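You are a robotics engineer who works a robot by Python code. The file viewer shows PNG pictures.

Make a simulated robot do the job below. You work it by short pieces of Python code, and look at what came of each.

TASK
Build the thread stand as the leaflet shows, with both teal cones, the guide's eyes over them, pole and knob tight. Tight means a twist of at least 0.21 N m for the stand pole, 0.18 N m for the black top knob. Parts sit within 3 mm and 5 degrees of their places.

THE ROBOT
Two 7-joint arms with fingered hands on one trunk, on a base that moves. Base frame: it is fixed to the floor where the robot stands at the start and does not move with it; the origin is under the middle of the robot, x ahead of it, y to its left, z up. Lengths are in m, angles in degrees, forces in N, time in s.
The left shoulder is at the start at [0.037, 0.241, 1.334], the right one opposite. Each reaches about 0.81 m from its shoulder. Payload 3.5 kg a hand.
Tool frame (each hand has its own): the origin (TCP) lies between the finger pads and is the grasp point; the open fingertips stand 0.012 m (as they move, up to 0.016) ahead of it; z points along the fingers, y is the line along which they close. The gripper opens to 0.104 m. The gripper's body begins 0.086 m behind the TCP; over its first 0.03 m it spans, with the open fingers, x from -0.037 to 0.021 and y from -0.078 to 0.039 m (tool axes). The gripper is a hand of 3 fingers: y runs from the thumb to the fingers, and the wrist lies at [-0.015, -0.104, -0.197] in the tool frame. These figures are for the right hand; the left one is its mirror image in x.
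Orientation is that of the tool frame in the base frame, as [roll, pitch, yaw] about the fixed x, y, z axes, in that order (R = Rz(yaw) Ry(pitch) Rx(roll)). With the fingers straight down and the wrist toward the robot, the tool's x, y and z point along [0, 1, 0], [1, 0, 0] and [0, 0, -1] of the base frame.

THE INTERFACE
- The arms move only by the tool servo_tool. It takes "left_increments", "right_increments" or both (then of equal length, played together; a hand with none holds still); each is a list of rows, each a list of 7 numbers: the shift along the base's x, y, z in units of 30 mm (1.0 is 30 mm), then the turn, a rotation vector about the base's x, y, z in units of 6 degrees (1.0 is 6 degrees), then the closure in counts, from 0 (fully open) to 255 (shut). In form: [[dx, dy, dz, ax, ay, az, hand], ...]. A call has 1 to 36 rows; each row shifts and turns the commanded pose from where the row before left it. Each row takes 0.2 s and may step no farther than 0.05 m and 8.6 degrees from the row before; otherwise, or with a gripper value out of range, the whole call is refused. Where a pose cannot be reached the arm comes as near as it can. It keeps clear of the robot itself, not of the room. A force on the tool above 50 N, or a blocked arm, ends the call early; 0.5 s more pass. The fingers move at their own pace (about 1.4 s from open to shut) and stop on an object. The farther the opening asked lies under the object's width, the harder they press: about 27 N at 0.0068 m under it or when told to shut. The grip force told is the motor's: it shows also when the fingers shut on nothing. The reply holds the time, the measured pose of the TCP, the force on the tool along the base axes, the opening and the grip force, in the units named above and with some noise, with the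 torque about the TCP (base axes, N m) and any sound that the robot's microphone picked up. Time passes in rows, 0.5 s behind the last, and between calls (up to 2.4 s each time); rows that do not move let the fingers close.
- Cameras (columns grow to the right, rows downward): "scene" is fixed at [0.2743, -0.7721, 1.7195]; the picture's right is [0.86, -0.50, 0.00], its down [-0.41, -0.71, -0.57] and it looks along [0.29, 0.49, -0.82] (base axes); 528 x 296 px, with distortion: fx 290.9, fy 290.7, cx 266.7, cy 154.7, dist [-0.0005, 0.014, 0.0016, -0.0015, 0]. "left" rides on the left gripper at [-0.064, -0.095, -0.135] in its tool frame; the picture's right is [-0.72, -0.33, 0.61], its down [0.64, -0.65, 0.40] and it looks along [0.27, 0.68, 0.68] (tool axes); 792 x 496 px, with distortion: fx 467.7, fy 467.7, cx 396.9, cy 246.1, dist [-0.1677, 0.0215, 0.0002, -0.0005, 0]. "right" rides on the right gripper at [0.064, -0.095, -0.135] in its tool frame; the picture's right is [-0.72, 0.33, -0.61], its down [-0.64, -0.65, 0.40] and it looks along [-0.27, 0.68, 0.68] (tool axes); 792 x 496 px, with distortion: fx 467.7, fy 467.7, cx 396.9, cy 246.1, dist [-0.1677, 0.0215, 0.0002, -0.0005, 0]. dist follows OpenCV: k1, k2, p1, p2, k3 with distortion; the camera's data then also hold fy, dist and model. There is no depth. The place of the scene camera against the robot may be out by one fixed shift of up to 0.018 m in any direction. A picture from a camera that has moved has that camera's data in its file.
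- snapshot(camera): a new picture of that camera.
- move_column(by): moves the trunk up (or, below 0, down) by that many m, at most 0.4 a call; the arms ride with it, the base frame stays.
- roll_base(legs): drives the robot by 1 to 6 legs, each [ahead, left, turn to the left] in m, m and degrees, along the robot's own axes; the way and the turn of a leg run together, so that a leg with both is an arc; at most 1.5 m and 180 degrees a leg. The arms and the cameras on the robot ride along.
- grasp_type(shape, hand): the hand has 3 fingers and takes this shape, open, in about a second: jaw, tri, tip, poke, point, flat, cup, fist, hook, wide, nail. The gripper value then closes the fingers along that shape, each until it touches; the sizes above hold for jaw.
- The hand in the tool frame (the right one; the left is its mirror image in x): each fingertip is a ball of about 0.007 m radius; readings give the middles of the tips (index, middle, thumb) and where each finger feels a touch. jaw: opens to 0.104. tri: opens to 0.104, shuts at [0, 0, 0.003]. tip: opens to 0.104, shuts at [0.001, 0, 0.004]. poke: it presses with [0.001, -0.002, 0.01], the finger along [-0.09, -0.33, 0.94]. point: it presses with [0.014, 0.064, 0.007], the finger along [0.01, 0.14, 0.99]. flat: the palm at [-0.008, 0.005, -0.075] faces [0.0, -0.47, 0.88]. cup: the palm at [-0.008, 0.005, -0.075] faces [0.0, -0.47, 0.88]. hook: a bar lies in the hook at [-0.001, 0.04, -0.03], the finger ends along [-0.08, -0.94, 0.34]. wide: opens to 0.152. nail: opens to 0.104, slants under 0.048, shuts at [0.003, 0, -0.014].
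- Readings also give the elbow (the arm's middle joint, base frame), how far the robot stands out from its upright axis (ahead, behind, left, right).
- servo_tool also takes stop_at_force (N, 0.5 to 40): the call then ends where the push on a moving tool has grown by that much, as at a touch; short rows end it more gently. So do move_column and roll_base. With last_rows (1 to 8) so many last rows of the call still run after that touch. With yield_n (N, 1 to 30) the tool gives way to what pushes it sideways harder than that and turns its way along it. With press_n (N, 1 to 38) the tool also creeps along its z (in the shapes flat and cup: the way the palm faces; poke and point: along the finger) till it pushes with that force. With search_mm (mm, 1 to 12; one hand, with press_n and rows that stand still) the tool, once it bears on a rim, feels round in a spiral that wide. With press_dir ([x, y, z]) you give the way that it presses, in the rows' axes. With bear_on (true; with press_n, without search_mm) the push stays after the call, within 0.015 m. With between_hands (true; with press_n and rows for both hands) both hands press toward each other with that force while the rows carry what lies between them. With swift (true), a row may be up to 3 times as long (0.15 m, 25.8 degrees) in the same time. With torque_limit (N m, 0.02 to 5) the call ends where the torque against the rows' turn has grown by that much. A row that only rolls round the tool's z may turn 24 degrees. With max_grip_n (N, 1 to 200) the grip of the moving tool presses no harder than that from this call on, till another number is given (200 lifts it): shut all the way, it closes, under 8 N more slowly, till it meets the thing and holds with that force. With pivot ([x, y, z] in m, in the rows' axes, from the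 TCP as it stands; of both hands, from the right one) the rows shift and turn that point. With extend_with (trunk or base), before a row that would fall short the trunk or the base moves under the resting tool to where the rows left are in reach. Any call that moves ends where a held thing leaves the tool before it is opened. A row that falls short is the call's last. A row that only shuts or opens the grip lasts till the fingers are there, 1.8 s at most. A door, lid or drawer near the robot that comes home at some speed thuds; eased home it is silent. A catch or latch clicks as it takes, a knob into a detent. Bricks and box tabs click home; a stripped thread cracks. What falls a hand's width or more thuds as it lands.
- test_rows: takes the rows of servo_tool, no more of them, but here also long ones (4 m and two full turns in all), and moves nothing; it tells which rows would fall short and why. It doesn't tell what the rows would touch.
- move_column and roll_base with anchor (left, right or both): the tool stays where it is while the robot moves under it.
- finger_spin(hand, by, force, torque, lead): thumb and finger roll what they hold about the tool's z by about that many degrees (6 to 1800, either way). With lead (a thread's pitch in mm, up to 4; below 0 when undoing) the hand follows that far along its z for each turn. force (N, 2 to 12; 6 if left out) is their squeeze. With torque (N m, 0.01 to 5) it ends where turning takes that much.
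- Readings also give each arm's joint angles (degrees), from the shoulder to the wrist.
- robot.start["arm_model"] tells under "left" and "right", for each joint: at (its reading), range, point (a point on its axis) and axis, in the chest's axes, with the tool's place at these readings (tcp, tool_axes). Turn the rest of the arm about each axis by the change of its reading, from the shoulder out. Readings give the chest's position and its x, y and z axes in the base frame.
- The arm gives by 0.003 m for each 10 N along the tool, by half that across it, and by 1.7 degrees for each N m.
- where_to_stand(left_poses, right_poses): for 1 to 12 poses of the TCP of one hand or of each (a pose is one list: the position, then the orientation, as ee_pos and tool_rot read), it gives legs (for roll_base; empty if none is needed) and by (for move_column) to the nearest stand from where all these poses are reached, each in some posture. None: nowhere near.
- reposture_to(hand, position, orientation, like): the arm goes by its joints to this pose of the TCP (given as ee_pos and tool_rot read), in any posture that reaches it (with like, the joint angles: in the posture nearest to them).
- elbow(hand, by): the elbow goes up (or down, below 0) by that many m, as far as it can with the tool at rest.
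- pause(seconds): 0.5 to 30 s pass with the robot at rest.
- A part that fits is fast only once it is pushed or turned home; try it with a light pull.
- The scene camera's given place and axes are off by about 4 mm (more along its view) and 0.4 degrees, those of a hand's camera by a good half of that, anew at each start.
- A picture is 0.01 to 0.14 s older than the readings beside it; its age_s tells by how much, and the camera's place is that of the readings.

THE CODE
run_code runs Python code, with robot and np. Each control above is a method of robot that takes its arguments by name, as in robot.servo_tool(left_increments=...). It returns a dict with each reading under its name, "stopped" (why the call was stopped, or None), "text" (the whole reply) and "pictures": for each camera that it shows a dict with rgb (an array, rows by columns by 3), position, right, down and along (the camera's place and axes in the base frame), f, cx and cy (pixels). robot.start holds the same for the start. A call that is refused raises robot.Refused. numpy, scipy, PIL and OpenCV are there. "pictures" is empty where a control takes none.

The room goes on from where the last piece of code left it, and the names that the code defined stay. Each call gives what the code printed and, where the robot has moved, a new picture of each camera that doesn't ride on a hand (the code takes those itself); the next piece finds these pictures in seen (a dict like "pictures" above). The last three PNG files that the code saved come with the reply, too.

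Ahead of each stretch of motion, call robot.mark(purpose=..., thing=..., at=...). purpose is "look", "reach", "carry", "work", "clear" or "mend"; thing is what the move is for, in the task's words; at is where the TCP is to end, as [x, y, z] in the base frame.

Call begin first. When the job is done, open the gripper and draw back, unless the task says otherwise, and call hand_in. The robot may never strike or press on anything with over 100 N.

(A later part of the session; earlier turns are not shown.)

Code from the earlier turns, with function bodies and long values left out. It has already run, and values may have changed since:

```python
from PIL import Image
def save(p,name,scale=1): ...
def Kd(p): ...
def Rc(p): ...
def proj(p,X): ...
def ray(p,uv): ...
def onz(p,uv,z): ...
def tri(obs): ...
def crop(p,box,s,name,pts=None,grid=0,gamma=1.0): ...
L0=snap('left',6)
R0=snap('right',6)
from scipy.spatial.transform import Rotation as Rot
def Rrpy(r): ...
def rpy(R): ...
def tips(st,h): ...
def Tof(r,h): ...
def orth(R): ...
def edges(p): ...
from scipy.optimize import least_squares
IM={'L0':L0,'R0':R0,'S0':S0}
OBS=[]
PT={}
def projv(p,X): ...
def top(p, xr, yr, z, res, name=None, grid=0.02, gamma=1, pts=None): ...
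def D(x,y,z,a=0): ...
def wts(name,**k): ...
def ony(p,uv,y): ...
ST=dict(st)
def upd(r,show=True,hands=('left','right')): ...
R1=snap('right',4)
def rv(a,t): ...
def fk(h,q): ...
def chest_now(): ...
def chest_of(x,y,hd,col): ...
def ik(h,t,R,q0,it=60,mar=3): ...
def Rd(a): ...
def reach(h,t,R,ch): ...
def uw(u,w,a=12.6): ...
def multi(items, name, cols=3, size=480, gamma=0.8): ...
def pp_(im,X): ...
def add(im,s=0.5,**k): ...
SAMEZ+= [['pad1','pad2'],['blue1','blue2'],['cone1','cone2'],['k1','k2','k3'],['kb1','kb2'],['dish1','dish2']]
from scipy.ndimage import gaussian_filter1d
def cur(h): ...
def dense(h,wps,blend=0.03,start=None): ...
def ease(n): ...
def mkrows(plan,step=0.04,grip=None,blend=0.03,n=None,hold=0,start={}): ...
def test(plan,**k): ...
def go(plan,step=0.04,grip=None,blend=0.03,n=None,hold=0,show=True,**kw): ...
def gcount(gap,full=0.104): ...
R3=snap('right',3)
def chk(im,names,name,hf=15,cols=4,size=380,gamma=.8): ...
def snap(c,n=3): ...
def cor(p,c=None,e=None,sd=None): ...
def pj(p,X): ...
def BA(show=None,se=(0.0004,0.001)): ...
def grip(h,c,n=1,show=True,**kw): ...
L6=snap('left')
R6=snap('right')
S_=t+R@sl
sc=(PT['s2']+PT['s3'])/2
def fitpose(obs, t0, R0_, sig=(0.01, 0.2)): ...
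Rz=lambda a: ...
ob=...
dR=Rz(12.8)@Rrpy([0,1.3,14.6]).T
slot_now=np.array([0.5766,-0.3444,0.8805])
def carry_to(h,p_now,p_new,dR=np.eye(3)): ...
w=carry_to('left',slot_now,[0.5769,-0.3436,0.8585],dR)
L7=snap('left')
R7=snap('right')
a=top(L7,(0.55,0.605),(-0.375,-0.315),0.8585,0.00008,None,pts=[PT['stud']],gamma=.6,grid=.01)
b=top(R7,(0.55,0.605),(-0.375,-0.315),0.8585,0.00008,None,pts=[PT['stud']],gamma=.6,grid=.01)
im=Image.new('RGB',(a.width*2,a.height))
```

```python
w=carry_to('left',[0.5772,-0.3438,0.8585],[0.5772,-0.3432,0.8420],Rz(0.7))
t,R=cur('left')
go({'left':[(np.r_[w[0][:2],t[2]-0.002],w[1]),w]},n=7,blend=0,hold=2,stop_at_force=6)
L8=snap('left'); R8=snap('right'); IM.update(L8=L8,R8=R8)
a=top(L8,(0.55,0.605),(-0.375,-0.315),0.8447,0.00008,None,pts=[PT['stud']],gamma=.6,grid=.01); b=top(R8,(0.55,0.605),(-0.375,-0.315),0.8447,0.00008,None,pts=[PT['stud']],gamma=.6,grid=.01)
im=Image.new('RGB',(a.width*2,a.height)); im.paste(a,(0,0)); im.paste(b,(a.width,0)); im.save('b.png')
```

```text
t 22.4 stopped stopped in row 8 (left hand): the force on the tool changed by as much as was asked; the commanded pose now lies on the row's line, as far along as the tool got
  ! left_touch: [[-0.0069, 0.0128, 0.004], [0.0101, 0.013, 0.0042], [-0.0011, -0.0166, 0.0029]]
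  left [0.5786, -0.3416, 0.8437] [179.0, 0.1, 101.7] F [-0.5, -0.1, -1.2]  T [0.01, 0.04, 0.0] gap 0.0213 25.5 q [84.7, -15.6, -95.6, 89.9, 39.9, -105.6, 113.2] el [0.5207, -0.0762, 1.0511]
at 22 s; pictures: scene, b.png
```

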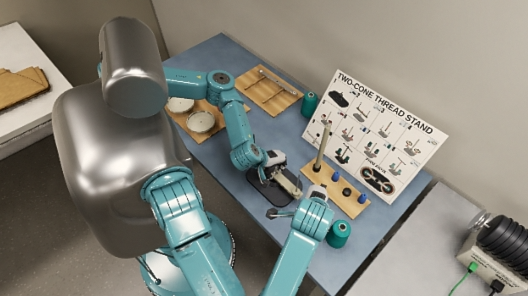

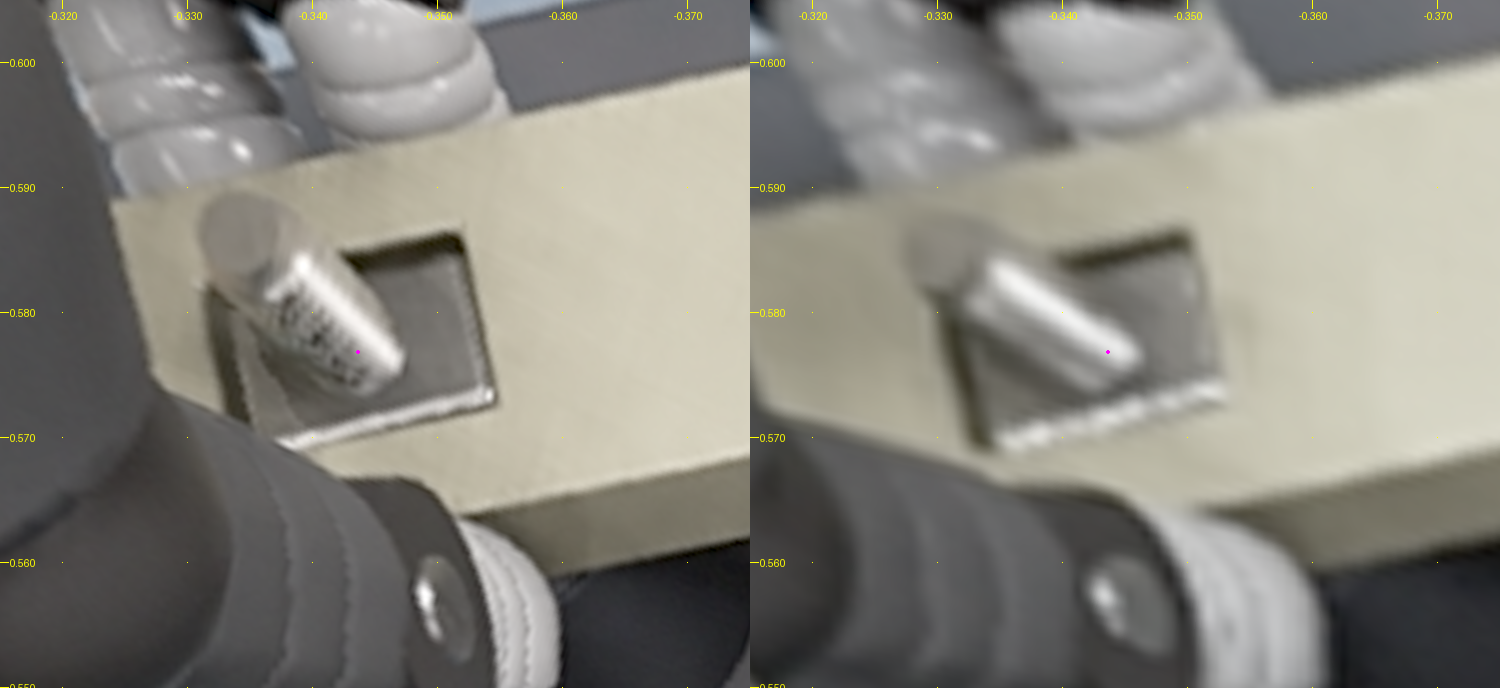

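```python
from scipy.ndimage import map_coordinates
def edge(p,uv,nrm,rng=4,tl=1.5):
    a=np.asarray(p['rgb'],float); s=np.arange(-rng,rng+.01,.2); tn=np.array([-nrm[1],nrm[0]])
    prof=0
    for k in np.linspace(-tl,tl,5):
        X=uv+s[:,None]*nrm+k*tn
        prof=prof+np.stack([map_coordinates(a[...,c],[X[:,1],X[:,0]],order=1,mode='nearest') for c in range(3)],1)/5
    g=np.linalg.norm(gaussian_filter1d(prof,3,axis=0,order=1,mode='nearest'),axis=1)*5
    i=np.argmax(g); w=np.clip(g-0.6*g[i],0,None)*(np.abs(s-s[i])<1.5)
    return uv+nrm*(w@s/w.sum()),g[i]
def inimg(p,uv,m=3): return m<uv[0]<p['rgb'].shape[1]-m and m<uv[1]<p['rgb'].shape[0]-m
def silh(q,c,r,z,side,tilt=(0,0),z0=0):
    c3=np.array([c[0]+tilt[0]*(z-z0),c[1]+tilt[1]*(z-z0),z]); ax=np.array([tilt[0],tilt[1],1.]); ax/=np.linalg.norm(ax)
    d=q['position']-c3; d-=ax*(d@ax); D_=np.linalg.norm(d); d/=D_; e=np.cross(ax,d); a=np.arccos(r/D_)
    return c3+r*(np.cos(a)*d+side*np.sin(a)*e),ax
def fitcyl(views,c,r,rng=5,tilt=False,name=None,fixr=False,z0=None,t0=(0,0)):
    # views: (image,[z list])
    if z0 is None: z0=np.mean(np.concatenate([v[1] for v in views]))
    x=np.r_[c[:2],r,t0]
    for it in range(3):
        E=[]
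        for vi,(p,zs) in enumerate(views):
            q=cor(p)
            for z in zs:
                for sd in(-1,1):
                    X,ax=silh(q,x[:2],x[2],z,sd,x[3:],z0); uv=pj(q,X); d=pj(q,X+0.002*ax)-uv; d/=np.linalg.norm(d)
                    if not inimg(p,uv): continue
                    e,g=edge(p,uv,np.array([-d[1],d[0]]),rng if it==0 else min(rng,2.5))
                    if g>3: E.append((vi,q['position'],ray(q,e)[0],e,np.linalg.norm(X-q['position'])/q['f']))
        def res(y):
            ax=np.array([y[3],y[4],1.]); c3=np.array([y[0],y[1],z0]); o=[]
            for vi,o_,v,e,px in E:
                n=np.cross(v,ax); n/=np.linalg.norm(n); o.append((abs((c3-o_)@n)-y[2])/px)
            return np.r_[o,(y[3:]-t0)/(0.05 if tilt else 1e-5),(y[2]-r)/(1e-5 if fixr else .003),(y[:2]-np.array(c[:2]))/.01]
        s=least_squares(res,x,x_scale=.001,loss='soft_l1',f_scale=.4); x=s.x
    print('cyl at z=%.3f'%z0,x[:2],'r %.4f'%x[2],'tilt',np.degrees(x[3:]),'n',len(E),'med res %.2f'%np.median(np.abs(s.fun[:len(E)])))
    if name:
        it=[]
        for vi,(p,zs) in enumerate(views):
            e=np.array([k[3] for k in E if k[0]==vi])
            if len(e): it.append((p,(e.min(0)+e.max(0))/2,int(np.ptp(e,axis=0).max()/2+15),e))
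        multi(it,name,3,500)
    return x
print(PT['polesh'],PT['poletip'])
zs=np.arange(.82,.96,.01)
xp=fitcyl([(R3,zs),(L6,zs),(R0,np.arange(.82,1.03,.01)),(L0,zs),(R1,zs)],PT['polesh'],.008,name='a.png')
fitcyl([(R3,zs),(R0,np.arange(.82,1.03,.01)),(R1,zs)],xp,.008)
fitcyl([(L6,zs),(L0,zs)],xp,.008)
PG=np.array([xp[0],xp[1],1.018])
for a in (15,35,55):
    test({'right':[((0.70,-0.43,1.09),Rd(a)),(PG+[0,0,0.06],),(PG,),(PG+[0,0,.1],),((0.577,-0.3432,1.12),),((0.577,-0.3432,1.07),)],
      'left':[((0.5786,-0.3416,0.96),),((0.56,-0.30,1.0),),((0.49,-0.14,1.0),Rd(-45))]},n=36)
```

```text
[ 0.7389 -0.3806  1.0372] [ 0.7389 -0.3805  1.055 ]
cyl at z=0.899 [ 0.7409 -0.3808] r 0.0091 tilt [ 0. -0.] n 136 med res 0.41
cyl at z=0.905 [ 0.741  -0.3811] r 0.0092 tilt [0. 0.] n 86 med res 0.13
cyl at z=0.890 [ 0.7396 -0.3798] r 0.0093 tilt [ 0. -0.] n 50 med res 0.33
left hand would fall short: row 31, 32, 33, 34, 36 (row 31: joint 4 at its end (1 is at the shoulder); short by 0.009 m and 3.0 degrees; the last pose is in reach with the trunk moved by -0.15 m; with extend_with the robot looks for a place from which the rows are in reach)
left fingertips at the last pose, as now bent (base frame): [[0.497, -0.158, 0.996], [0.509, -0.147, 0.996], [0.474, -0.127, 0.996]]
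right fingertips at the last pose, as now bent (base frame): [[0.632, -0.322, 1.069], [0.637, -0.338, 1.068], [0.52, -0.357, 1.07]]
left hand would fall short: row 31, 32, 33, 34, 36 (row 31: joint 4 at its end (1 is at the shoulder); short by 0.009 m and 3.0 degrees; the last pose is in reach with the trunk moved by -0.15 m; with extend_with the robot looks for a place from which the rows are in reach)
left fingertips at the last pose, as now bent (base frame): [[0.497, -0.158, 0.996], [0.509, -0.147, 0.996], [0.474, -0.127, 0.996]]
right fingertips at the last pose, as now bent (base frame): [[0.622, -0.304, 1.069], [0.632, -0.318, 1.068], [0.529, -0.376, 1.07]]
left hand would fall short: row 31, 32, 33, 34, 36 (row 31: joint 4 at its end (1 is at the shoulder); short by 0.009 m and 3.0 degrees; the last pose is in reach with the trunk moved by -0.15 m; with extend_with the robot looks for a place from which the rows are in reach)
left fingertips at the last pose, as now bent (base frame): [[0.497, -0.158, 0.996], [0.509, -0.147, 0.996], [0.474, -0.127, 0.996]]
right fingertips at the last pose, as now bent (base frame): [[0.606, -0.291, 1.069], [0.62, -0.3, 1.068], [0.543, -0.391, 1.07]]
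at 22 s; pictures: scene, a.png
```

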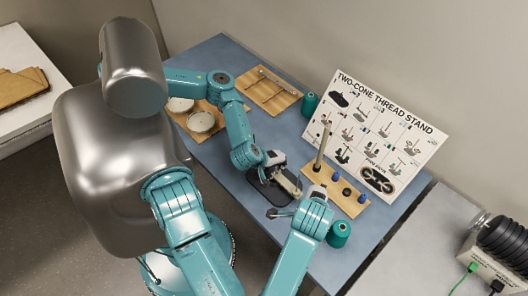

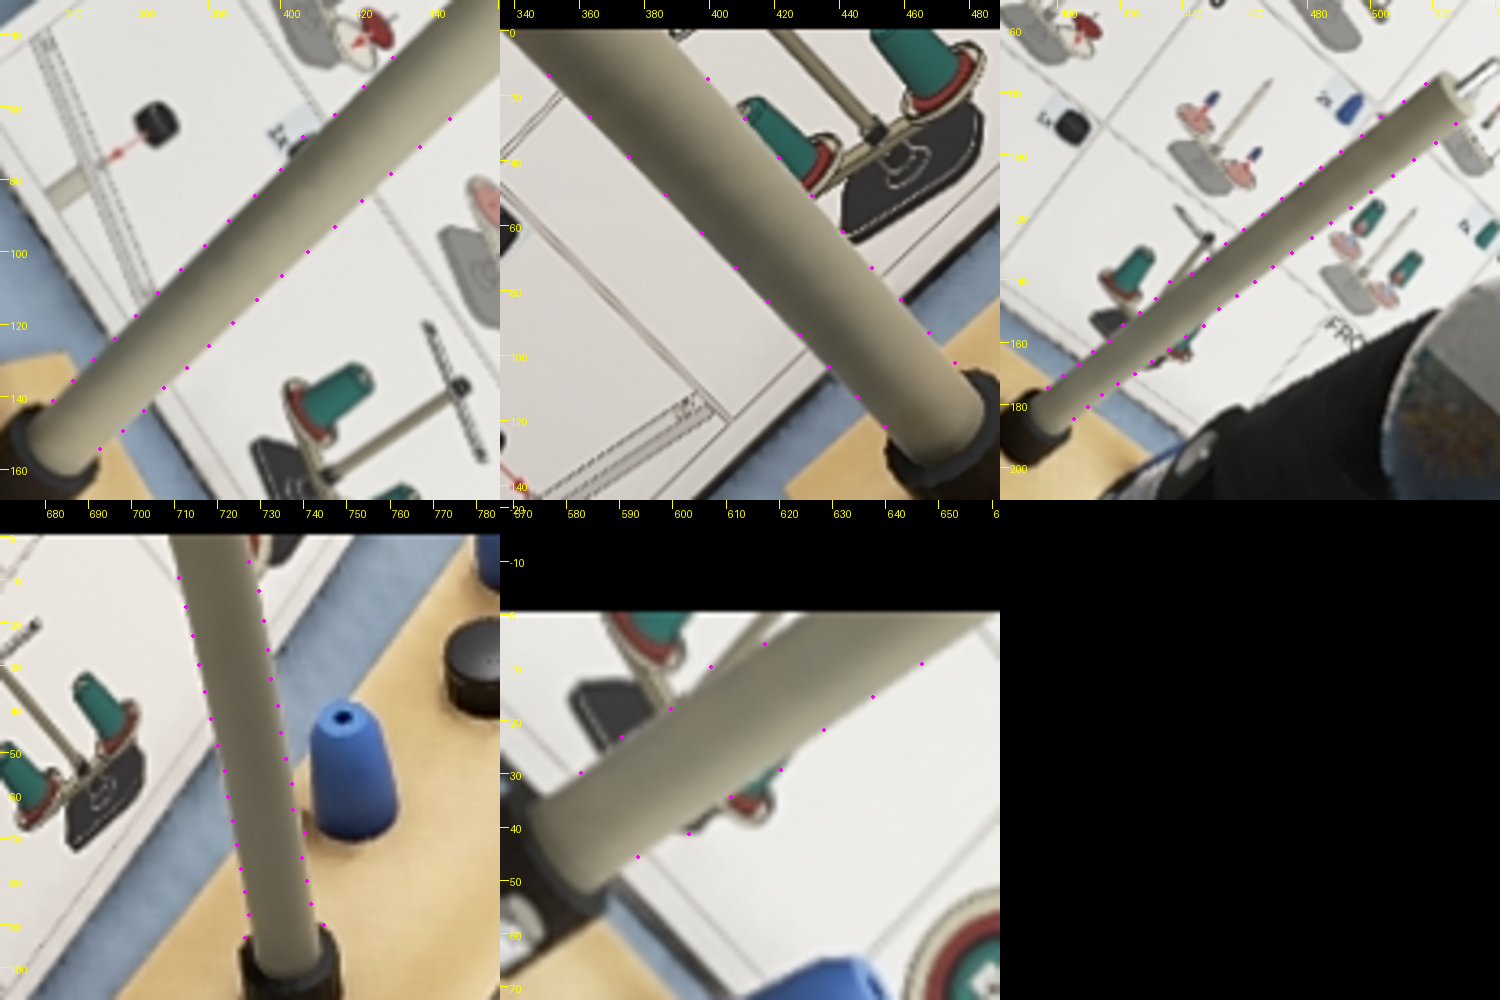

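```python
robot.mark(purpose='clear',thing='crossarm',at=[0.5786,-0.3416,0.944])
grip('left',gcount(0.06))
r=upd(robot.move_column(by=0.1))
print(r['chest position'],r['chest axes'],r['trunk travel left (down, up)'])
L9=snap('left'); R9=snap('right'); IM.update(L9=L9,R9=R9)
crop(L9,(0,0,792,496),1.8,'a.png',grid=50);crop(R9,(0,0,792,496),1.8,'b.png',grid=50)
for a,lw in ((25,((0.50,-0.13,1.0),Rd(-45))),(25,((0.52,-0.10,0.96),Rd(-45)))):
    test({'right':[((0.70,-0.43,1.10),Rd(a)),(PG+[0,0,0.06],),(PG,),(PG+[0,0,.1],),((0.577,-0.3432,1.12),),((0.577,-0.3432,1.07),)],
      'left':[((0.57,-0.32,1.0),),((0.54,-0.2,1.0),Rd(-20)),lw]},n=36)
```

```text
t 24.1 stopped None
  left [0.5788, -0.3416, 0.8434] [178.8, 0.2, 101.7] F [0.2, -0.4, -0.1] [-0.18, -0.2, 0.4] T [0.01, 0.01, 0.0] gap 0.0588 0.1 q [84.7, -15.6, -95.7, 89.9, 39.8, -105.6, 113.2] el [0.5207, -0.0762, 1.0511]
t 25.8 stopped None
  left [0.5802, -0.342, 0.942] [179.1, 0.2, 101.7] F [0.1, -0.1, 0.1]  T [-0.01, 0.03, -0.01] gap 0.0592 0.0 q [54.7, -17.5, -72.3, 84.9, 3.7, -111.3, 83.1] el [0.433, -0.0808, 1.0586]
  right [0.5452, -0.568, 1.0888] [-179.8, -0.1, 125.5] F [-0.4, 0.3, 0.3]  T [0.02, 0.03, 0.01] gap 0.1034 0.0 q [7.7, 68.3, 24.5, 125.6, 88.9, -86.6, -4.1] el [0.251, -0.7366, 1.1365]
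[0.2011, -0.2088, 1.2361] [[0.9945, 0.008, -0.1048], [-0.008, 1.0, 0.0001], [0.1048, 0.0008, 0.9945]] [-0.331, 0.423]
every row is in reach
left fingertips at the last pose, as now bent (base frame): [[0.52, -0.161, 0.997], [0.532, -0.149, 0.997], [0.471, -0.104, 0.998]]
right fingertips at the last pose, as now bent (base frame): [[0.627, -0.313, 1.068], [0.635, -0.328, 1.067], [0.523, -0.367, 1.068]]
every row is in reach
left fingertips at the last pose, as now bent (base frame): [[0.54, -0.131, 0.957], [0.552, -0.119, 0.957], [0.492, -0.073, 0.958]]
right fingertips at the last pose, as now bent (base frame): [[0.627, -0.313, 1.068], [0.635, -0.328, 1.067], [0.523, -0.367, 1.068]]
at 26 s; pictures: scene, a.png, b.png
```

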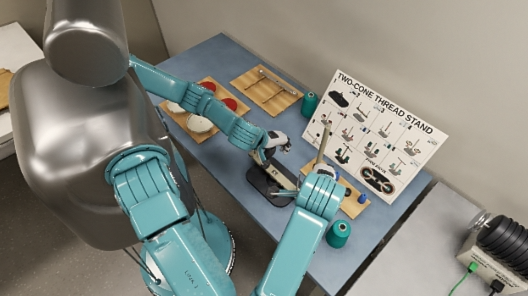

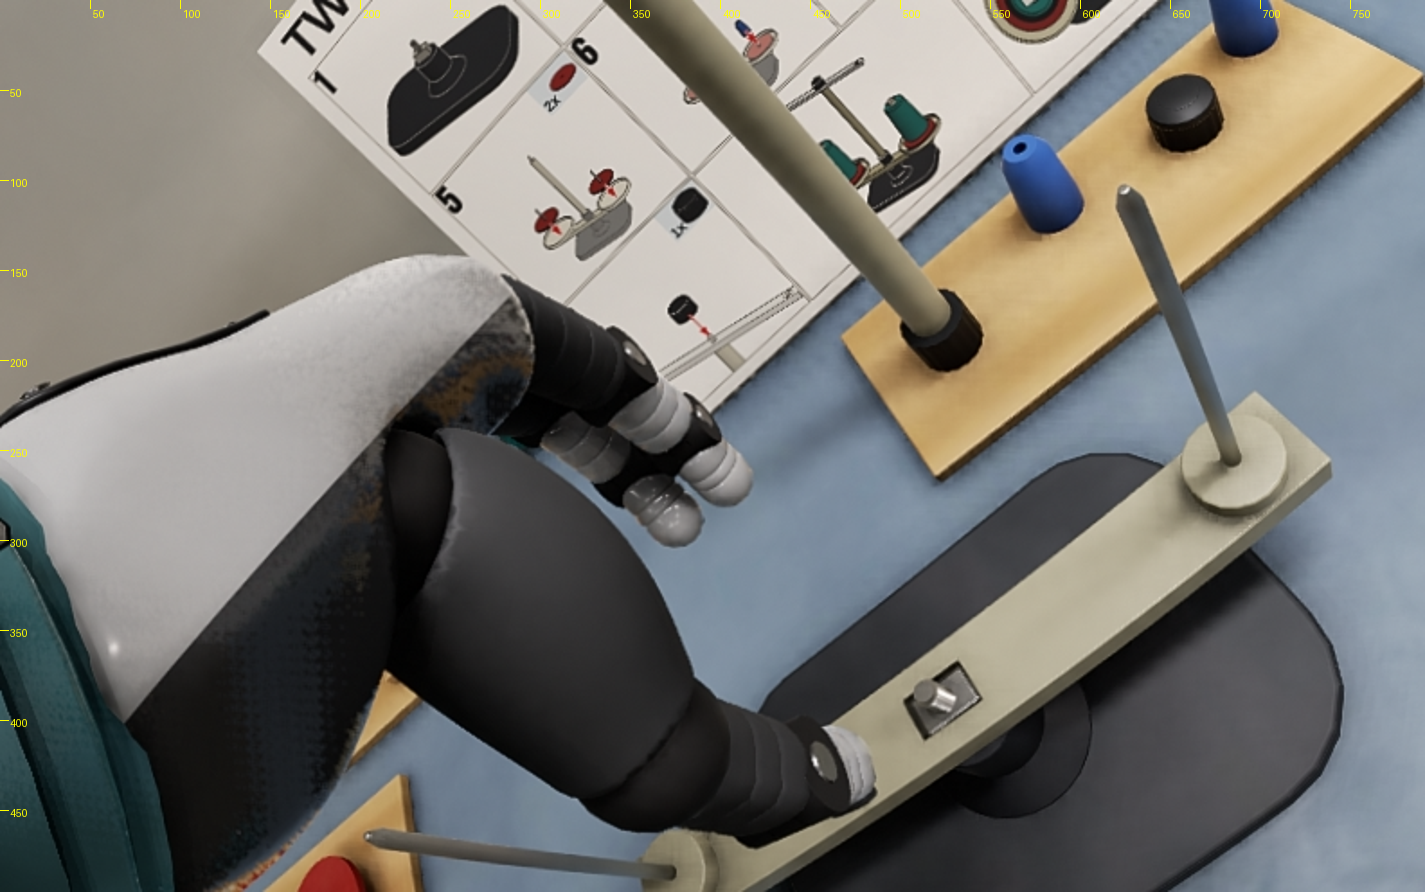

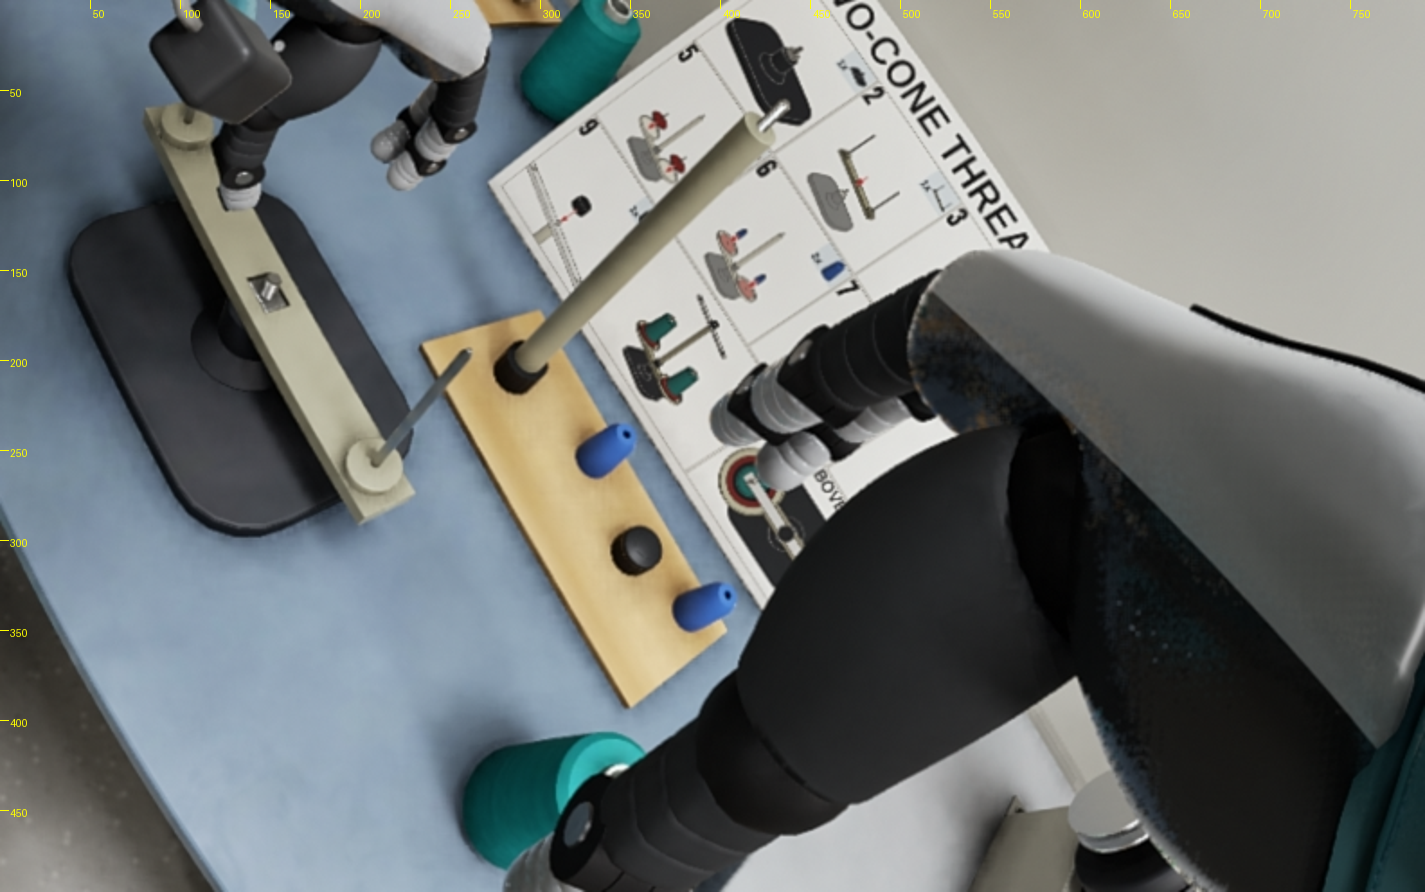

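```python
robot.mark(purpose='reach',thing='stand pole',at=PG.tolist())
r=upd(robot.grasp_type(shape='tip',hand='right'),hands=('right',)); print(r['right_fingertips'])
go({'right':[((0.71,-0.41,1.095),Rd(25)),(PG+[0,0,0.07],),(PG+[0,0,0.035],)],
    'left':[((0.575,-0.33,1.005),),((0.54,-0.2,1.005),Rd(-20)),((0.51,-0.11,0.97),Rd(-45))]},grip={'right':gcount(0.05)},step=0.035)
print(ST['right_fingertips'])
L10=snap('left'); R10=snap('right'); IM.update(L10=L10,R10=R10)
crop(L10,(0,0,792,496),1.8,'a.png',grid=50);crop(R10,(0,0,792,496),1.8,'b.png',grid=50,pts=pp_('R10',np.r_[tips(ST,'right'),[PT['polesh'],PT['poletip']]]))
```

```text
t 26.7 stopped None
  right [0.5462, -0.5676, 1.0894] [-179.8, 0.0, 125.3] F [0.0, 0.1, 0.6]  T [0.03, 0.04, 0.03] gap 0.103 0.0 q [7.8, 68.5, 24.4, 125.6, 89.0, -86.5, -4.1] el [0.254, -0.7338, 1.1364]
[[0.0016, 0.0574, 0.0029], [-0.0092, -0.0028, -0.0414], [-0.0004, -0.059, 0.002]]
t 29.8 stopped None
  right [0.74, -0.3803, 1.053] [179.9, -0.2, 114.9] F [-1.1, 0.7, 0.6]  T [-0.02, 0.0, 0.04] gap 0.0498 0.1 q [64.9, 32.4, -40.2, 96.1, 51.6, -85.9, 17.2] el [0.4636, -0.5932, 1.1156]
  left [0.51, -0.1111, 0.9705] [-180.0, -0.3, 45.0] F [0.1, -0.9, 0.0]  T [0.01, 0.04, 0.0] gap 0.0592 0.1 q [79.7, 51.4, -90.2, 141.8, 45.4, -64.9, 51.2] el [0.4178, 0.2511, 1.1759]
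[[-0.0007, 0.031, 0.0043], [-0.0087, -0.0039, -0.0467], [-0.0002, -0.0335, 0.0035]]
at 30 s; pictures: scene, a.png, b.png
```

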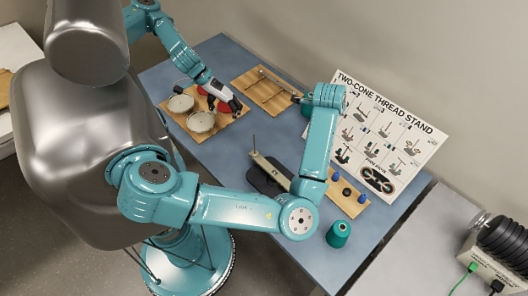

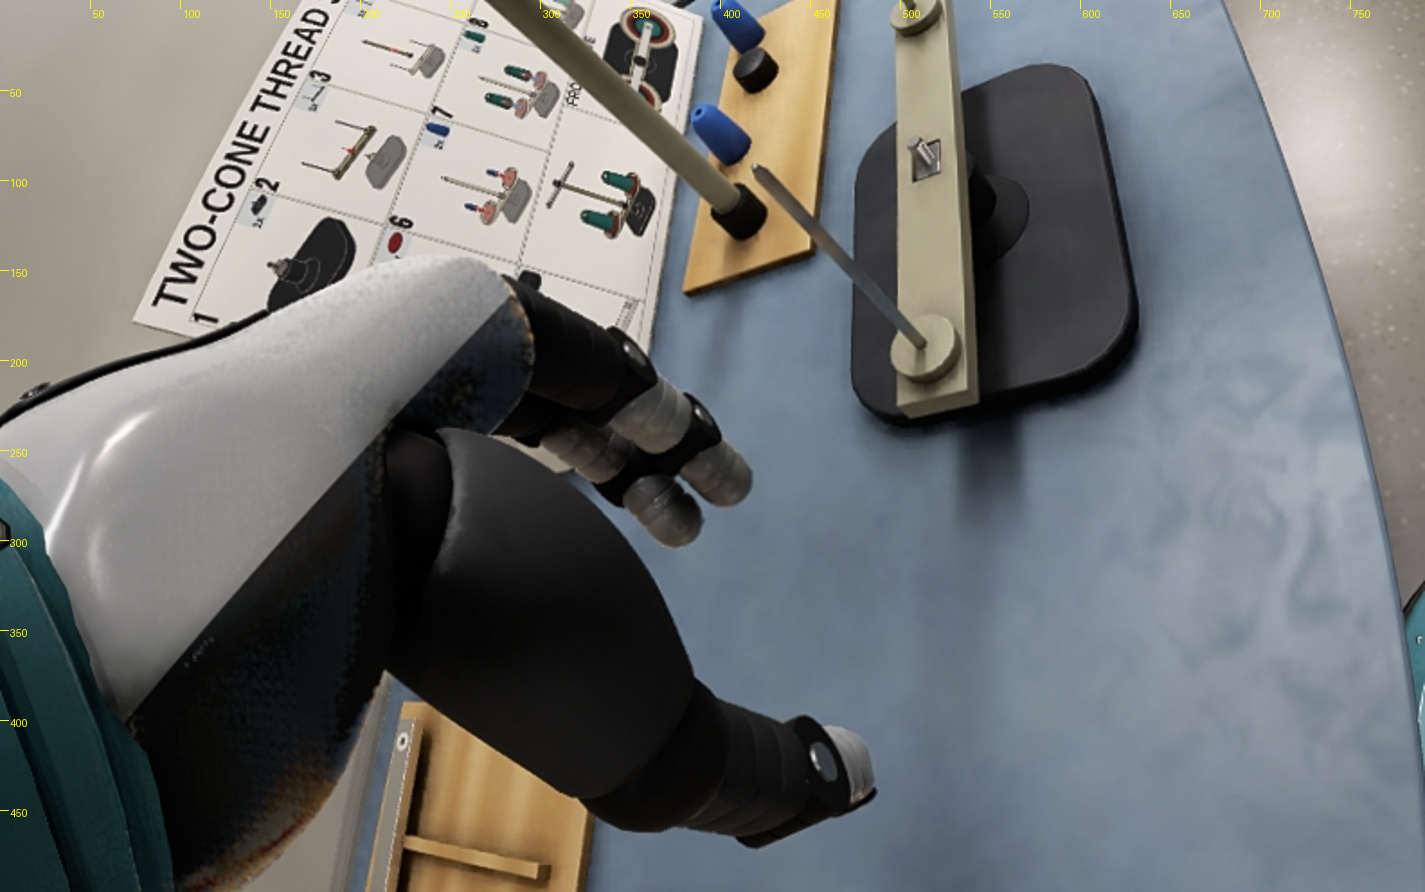

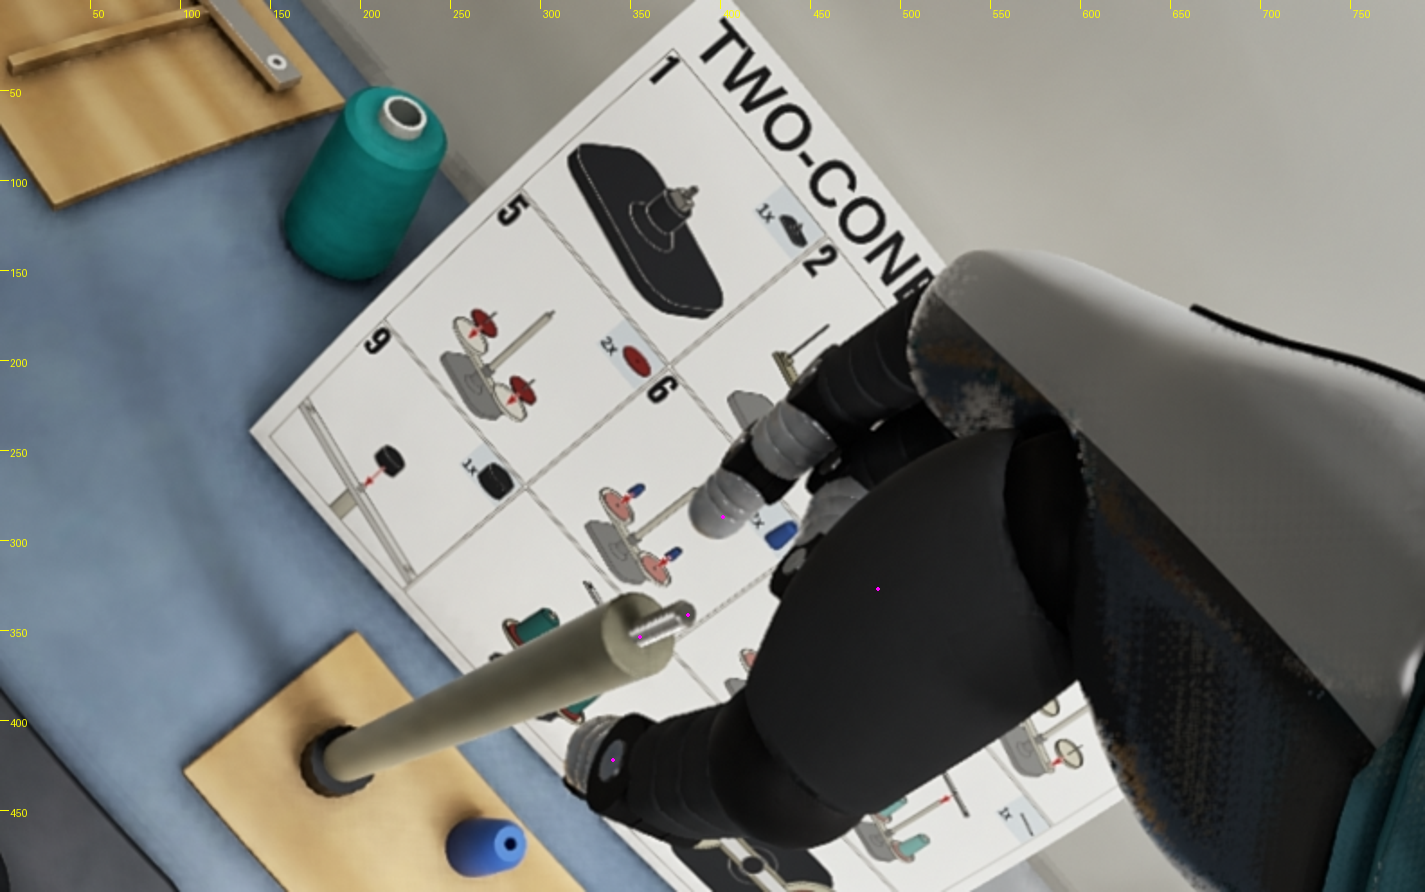

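```python
def chk2(lst,name,hf=15,cols=4,size=380,gamma=.8):
    it=[]
    for im,ns in lst:
        for n in ns:
            uv=pp_(im,PT[n]); print(len(it),im,n,np.round(uv,1)); it.append((IM[im],uv,hf,uv))
    multi(it,name,cols,size,gamma)
c0=PT['stud']; dv=np.array([np.sin(np.radians(12.8)),-np.cos(np.radians(12.8)),0])
PT['spR']=np.r_[c0[:2],0.965]+0.105*dv; PT['spL']=np.r_[c0[:2],0.965]-0.105*dv
chk2([('R10',['polesh','poletip','A','C2','blue1','cone1','eye1','LL']),('R9',['polesh','stud','blue2','spR'])],'a.png',hf=19)
chk2([('L9',['stud','spR','spL','blue1','C2','knob']),('L10',['stud','spL','C1','C2','eye1','knob'])],'b.png',hf=19)
```

```text
0 R10 polesh [355.3 353.4]
1 R10 poletip [382.  341.3]
2 R10 A [ 32.5 114.5]
3 R10 C2 [104.3 427.6]
4 R10 blue1 [286.3 468.2]
5 R10 cone1 [226.5  63.8]
6 R10 eye1 [156.   35.2]
7 R10 LL [140.3 239.3]
8 R9 polesh [420.2  70. ]
9 R9 stud [152.1 154.7]
10 R9 blue2 [413.9 324.2]
11 R9 spR [260.3 195.8]
0 L9 stud [513.7 386.9]
1 L9 spR [623.7 113.4]
2 L9 spL [210. 468.]
3 L9 blue1 [567.2  85.8]
4 L9 C2 [519.9 268.4]
5 L9 knob [655.9  59.3]
6 L10 stud [506.3  79.9]
7 L10 spL [419.1  94. ]
8 L10 C1 [378.9 164.4]
9 L10 C2 [449.3 141. ]
10 L10 eye1 [223.3 413. ]
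11 L10 knob [416.   36.4]
at 30 s; pictures: a.png, b.png
```

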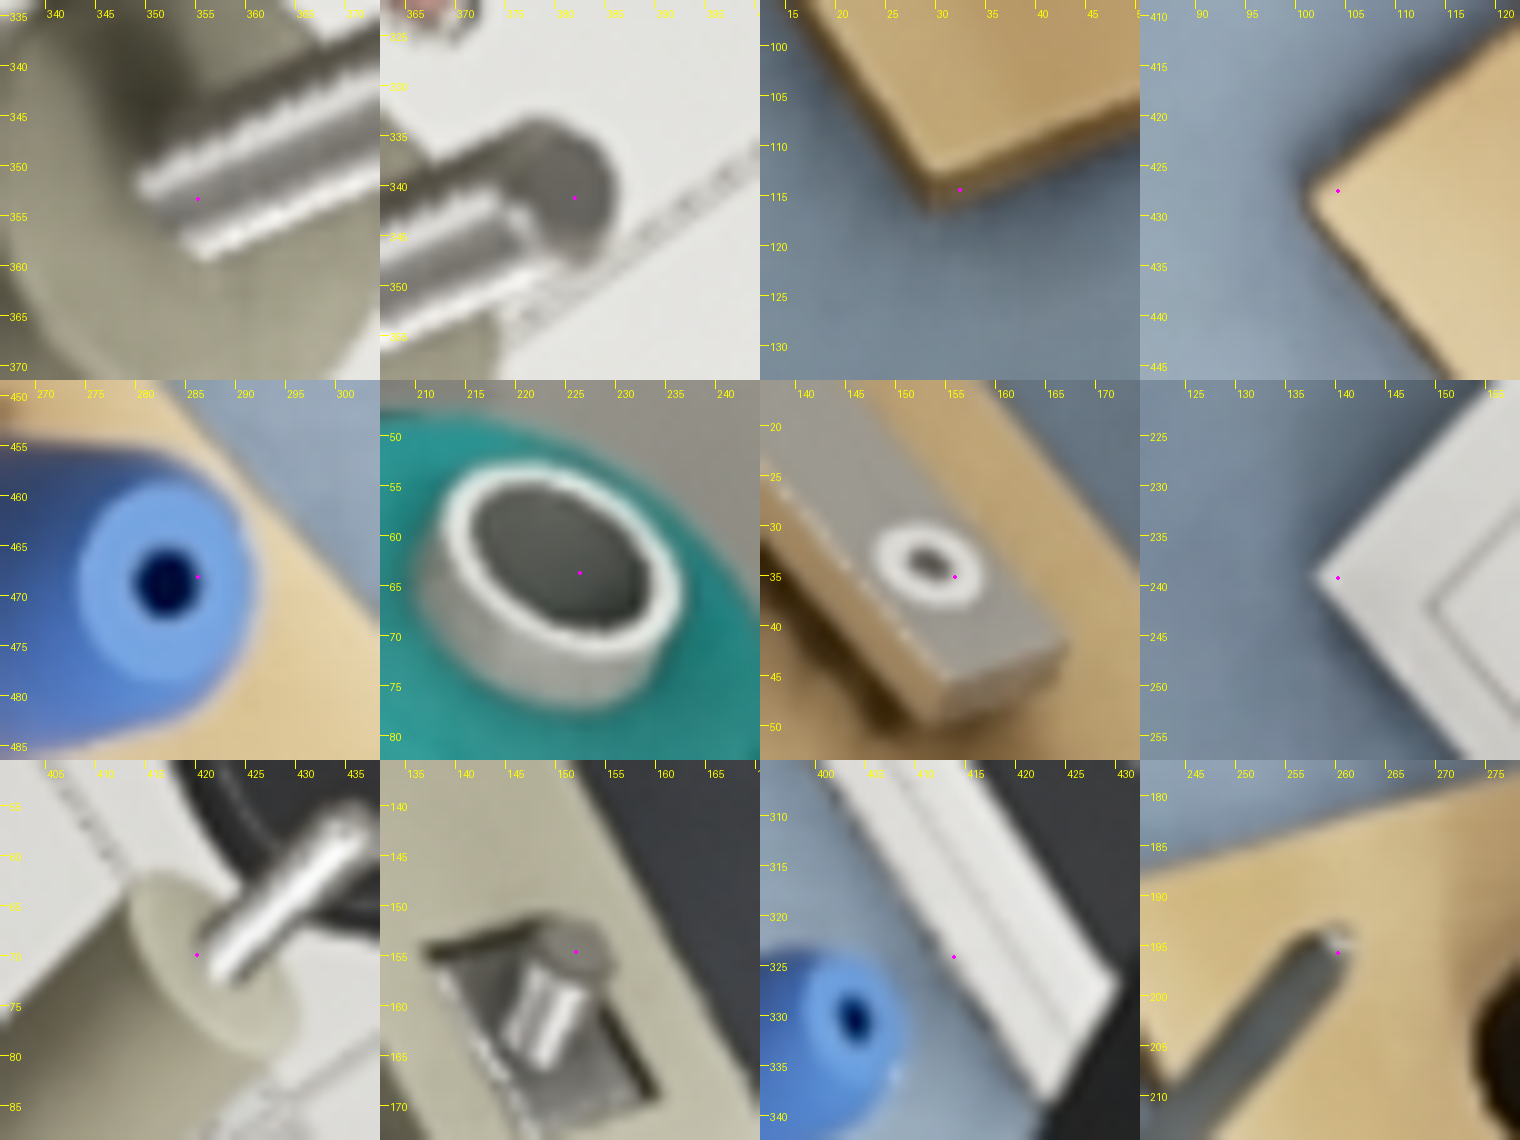

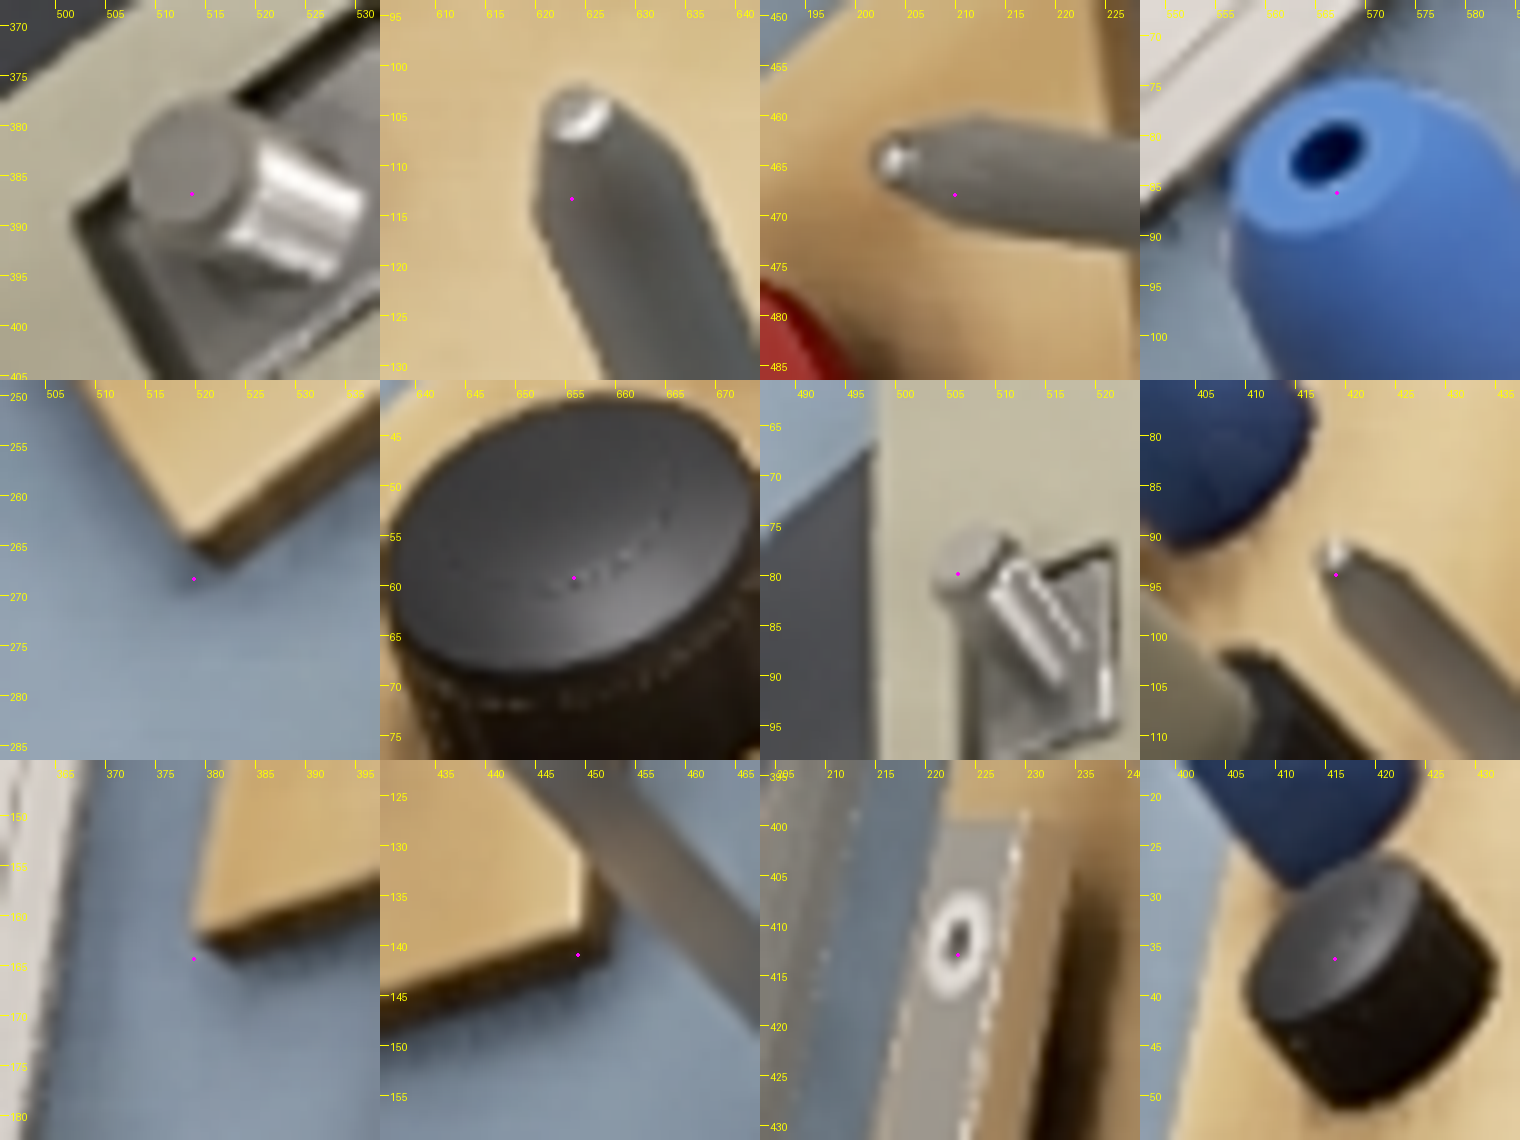

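```python
add('R10',polesh=(354.5,352.2),poletip=(380.7,340.3),A=(29.6,113),C2=(101.2,428.2),blue1=(283.2,468.7),cone1=(224.6,62),eye1=(153.3,34),LL=(137.7,239.1))
add('R9',polesh=(421.8,71),stud=(152.2,154.6),blue2=(404,330.2),spR=(260.4,194.4))
add('L9',stud=(513.6,384.3),spR=(624.1,104.7),spL=(203.8,464.2),blue1=(566.2,81.8),C2=(519.3,264.8),knob=(655.6,54.7))
add('L10',stud=(507.6,78.7),spL=(419,91.6),C1=(378.5,162),C2=(449.7,138.5),eye1=(223.3,411.7),knob=(416,34.3))
OBS[:]=[o for o in OBS if not(o[0]=='blue2' and o[1]=='S0') and o[0] not in('s1','s2','s3')]
SAMEZ.append(['spL','spR'])
BA(show=['polesh','poletip','stud','spL','spR','blue1','blue2','knob','cone1','C2'],se=(0.0008,0.002))
def camtool(p,h=None):
    # camera (mount-corrected only) -> used for positions as the arm itself believes them
    return cor(p,e=np.zeros(6),sd=np.zeros(3))
def believed(p,X):
    a=cor(p); b=camtool(p); return b['position']+b['R'].T@(a['R']@(np.array(X)-a['position']))
t,R=cur('right')
for n in('polesh','poletip'): print(n,believed(R10,PT[n]),R.T@(believed(R10,PT[n])-t))
print(pp_(dict(R10,e=np.zeros(6)),tips(ST,'right')))
```

```text
left [-2.0827 -2.2626 -2.7355] [ 0.1906 -0.1571 -0.0924]
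right [0.191  0.0654 2.3434] [-0.0065 -0.3124  0.0414]
scene [ 9.2959  2.4645 -4.324 ] [ 0.1484 -0.5211 -0.1612]
stands {0: (array([0.6, 0.7]), np.float64(-0.1))}
{'L10': ([0.5, 0.4, 0.3], [0.06, 0.04, 0.05]), 'L2': ([-0.1, -0.1, -0.1], [0.0, 0.01, -0.02]), 'L3': ([-0.8, 0.1, -0.0], [-0.0, 0.07, -0.0]), 'L4': ([0.2, -0.4, -0.1], [-0.02, -0.02, 0.0]), 'L6': ([0.4, -1.1, 0.0], [-0.05, -0.02, -0.05]), 'L9': ([-0.2, 0.5, -1.9], [-0.0, 0.12, 0.01]), 'R0': ([-0.1, -0.5, -0.1], [-0.05, -0.0, -0.1]), 'R1': ([-0.0, 0.4, 0.1], [0.1, -0.0, -0.02]), 'R10': ([0.9, -0.3, -0.2], [-0.05, -0.07, -0.03]), 'R3': ([-0.2, 0.3, -0.0], [0.01, 0.01, 0.04]), 'R6': ([-0.2, 0.2, -0.0], [0.01, 0.03, -0.0]), 'R9': ([-0.3, 0.1, -0.1], [-0.04, -0.09, 0.14])}
C2 [ 0.685  -0.3503  0.7862] sd [1.  0.8 1.2] [('L0', [-0.4, 0.9]), ('R0', [0.9, -0.4]), ('S0', [-0.3, 0.1]), ('L1', [0.2, -0.3]), ('R3', [0.0, 0.1]), ('L6', [0.2, -0.2]), ('R6', [-0.0, -0.3]), ('R10', [-0.1, -0.1]), ('L9', [0.1, 0.1]), ('L10', [0.0, 0.3])]
blue1 [ 0.776  -0.4492  0.8292] sd [1.2 0.8 1.3] [('L0', [0.1, -0.0]), ('S0', [0.2, 0.4]), ('R1', [0.1, -0.4]), ('R3', [-0.3, -0.2]), ('R10', [0.3, -0.1]), ('L9', [0.3, 0.2])]
blue2 [ 0.8133 -0.5656  0.8292] sd [6.7 2.5 1.5] [('R1', [-0.6, 3.0]), ('R9', [6.0, -3.0])]
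cone1 [ 0.8836 -0.1237  0.8905] sd [1.3 0.9 1.3] [('L0', [-0.5, -0.0]), ('S0', [0.2, 0.1]), ('L1', [-0.2, 0.0]), ('L3', [0.0, -0.1]), ('R10', [-0.3, 0.3])]
knob [ 0.7738 -0.5172  0.8043] sd [1.4 0.9 1.4] [('R1', [0.0, 0.0]), ('S0', [0.2, -0.5]), ('L0', [0.4, -0.9]), ('R3', [0.2, -0.0]), ('L9', [0.0, 0.3]), ('L10', [0.1, 0.1])]
polesh [ 0.74   -0.3809  1.0373] sd [1.2 0.8 1.2] [('R0', [0.0, -0.4]), ('S0', [0.3, -0.2]), ('R10', [-0.0, 0.0]), ('R9', [-0.2, 0.1])]
poletip [ 0.74   -0.3808  1.0548] sd [1.3 0.8 1.2] [('R0', [0.1, 0.2]), ('R10', [0.0, -0.0])]
spL [ 0.5542 -0.2407  0.9659] sd [0.9 0.8 1.1] [('L9', [0.1, 0.2]), ('L10', [-0.3, -0.1])]
spR [ 0.5997 -0.4459  0.9662] sd [1.1 0.8 1.3] [('R9', [-0.3, 0.4]), ('L9', [-0.2, -0.0])]
stud [ 0.577  -0.3438  0.8587] sd [0.9 0.7 1.1] [('R0', [-0.1, 0.8]), ('S0', [-0.1, -0.3]), ('R1', [-0.4, 0.2]), ('R3', [0.1, -0.5]), ('R9', [-0.4, 0.1]), ('L9', [-0.1, -0.4]), ('L10', [-0.1, -0.3])]
cost 82.95776559796961 200
polesh [ 0.7389 -0.3804  1.0374] [ 0.0003 -0.001   0.0156]
poletip [ 0.739  -0.3803  1.0549] [ 0.0004 -0.0009 -0.0019]
[[400.2386 286.1057]
 [487.2045 325.7422]
 [338.6766 421.4184]]
at 30 s; pictures: none, as the robot has not moved
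```

```python
OBS[:]=[o for o in OBS if not(o[0]=='blue2' and o[1]=='R1')]; add('R1',blue2=(694,138.7)); add('S0',blue2=(364.1,194.6))
t,R=cur('right'); PG=t+R@np.array([0.0004,0.0002,0]); PG[2]=1.0262
robot.mark(purpose='reach',thing='stand pole',at=PG.tolist())
go({'right':[(PG,Rd(25))]},n=4,grip={'right':gcount(0.032)})
r=grip('right',255,max_grip_n=16); print(r['right_fingertips'])
L11=snap('left'); R11=snap('right'); IM.update(L11=L11,R11=R11)
crop(R11,(100,200,550,496),3,'b.png',grid=20)
```

```text
t 31.1 stopped None
  right [0.7398, -0.3819, 1.0269] [179.9, -0.2, 114.9] F [-0.2, 0.6, -0.8]  T [0.0, -0.03, -0.02] gap 0.0296 0.1 q [61.7, 32.9, -40.8, 96.1, 50.0, -82.8, 16.7] el [0.4521, -0.5963, 1.1037]
t 32.5 stopped None
  ! right_touch: [[0.0013, 0.0079, 0.0036], -, [0.0008, -0.0112, 0.0032]]
  right [0.7398, -0.3818, 1.0265] [179.9, -0.2, 114.9] F [0.5, -0.1, -0.6] [-0.09, 0.12, -0.01] T [-0.01, 0.0, 0.02] gap 0.0153 15.2 q [61.6, 32.9, -40.8, 96.1, 50.0, -82.8, 16.7] el [0.4521, -0.5963, 1.1037]
[[-0.0001, 0.0124, 0.0042], [-0.0093, -0.0022, -0.0524], [-0.0005, -0.0164, 0.0034]]
at 33 s; pictures: scene, b.png
```

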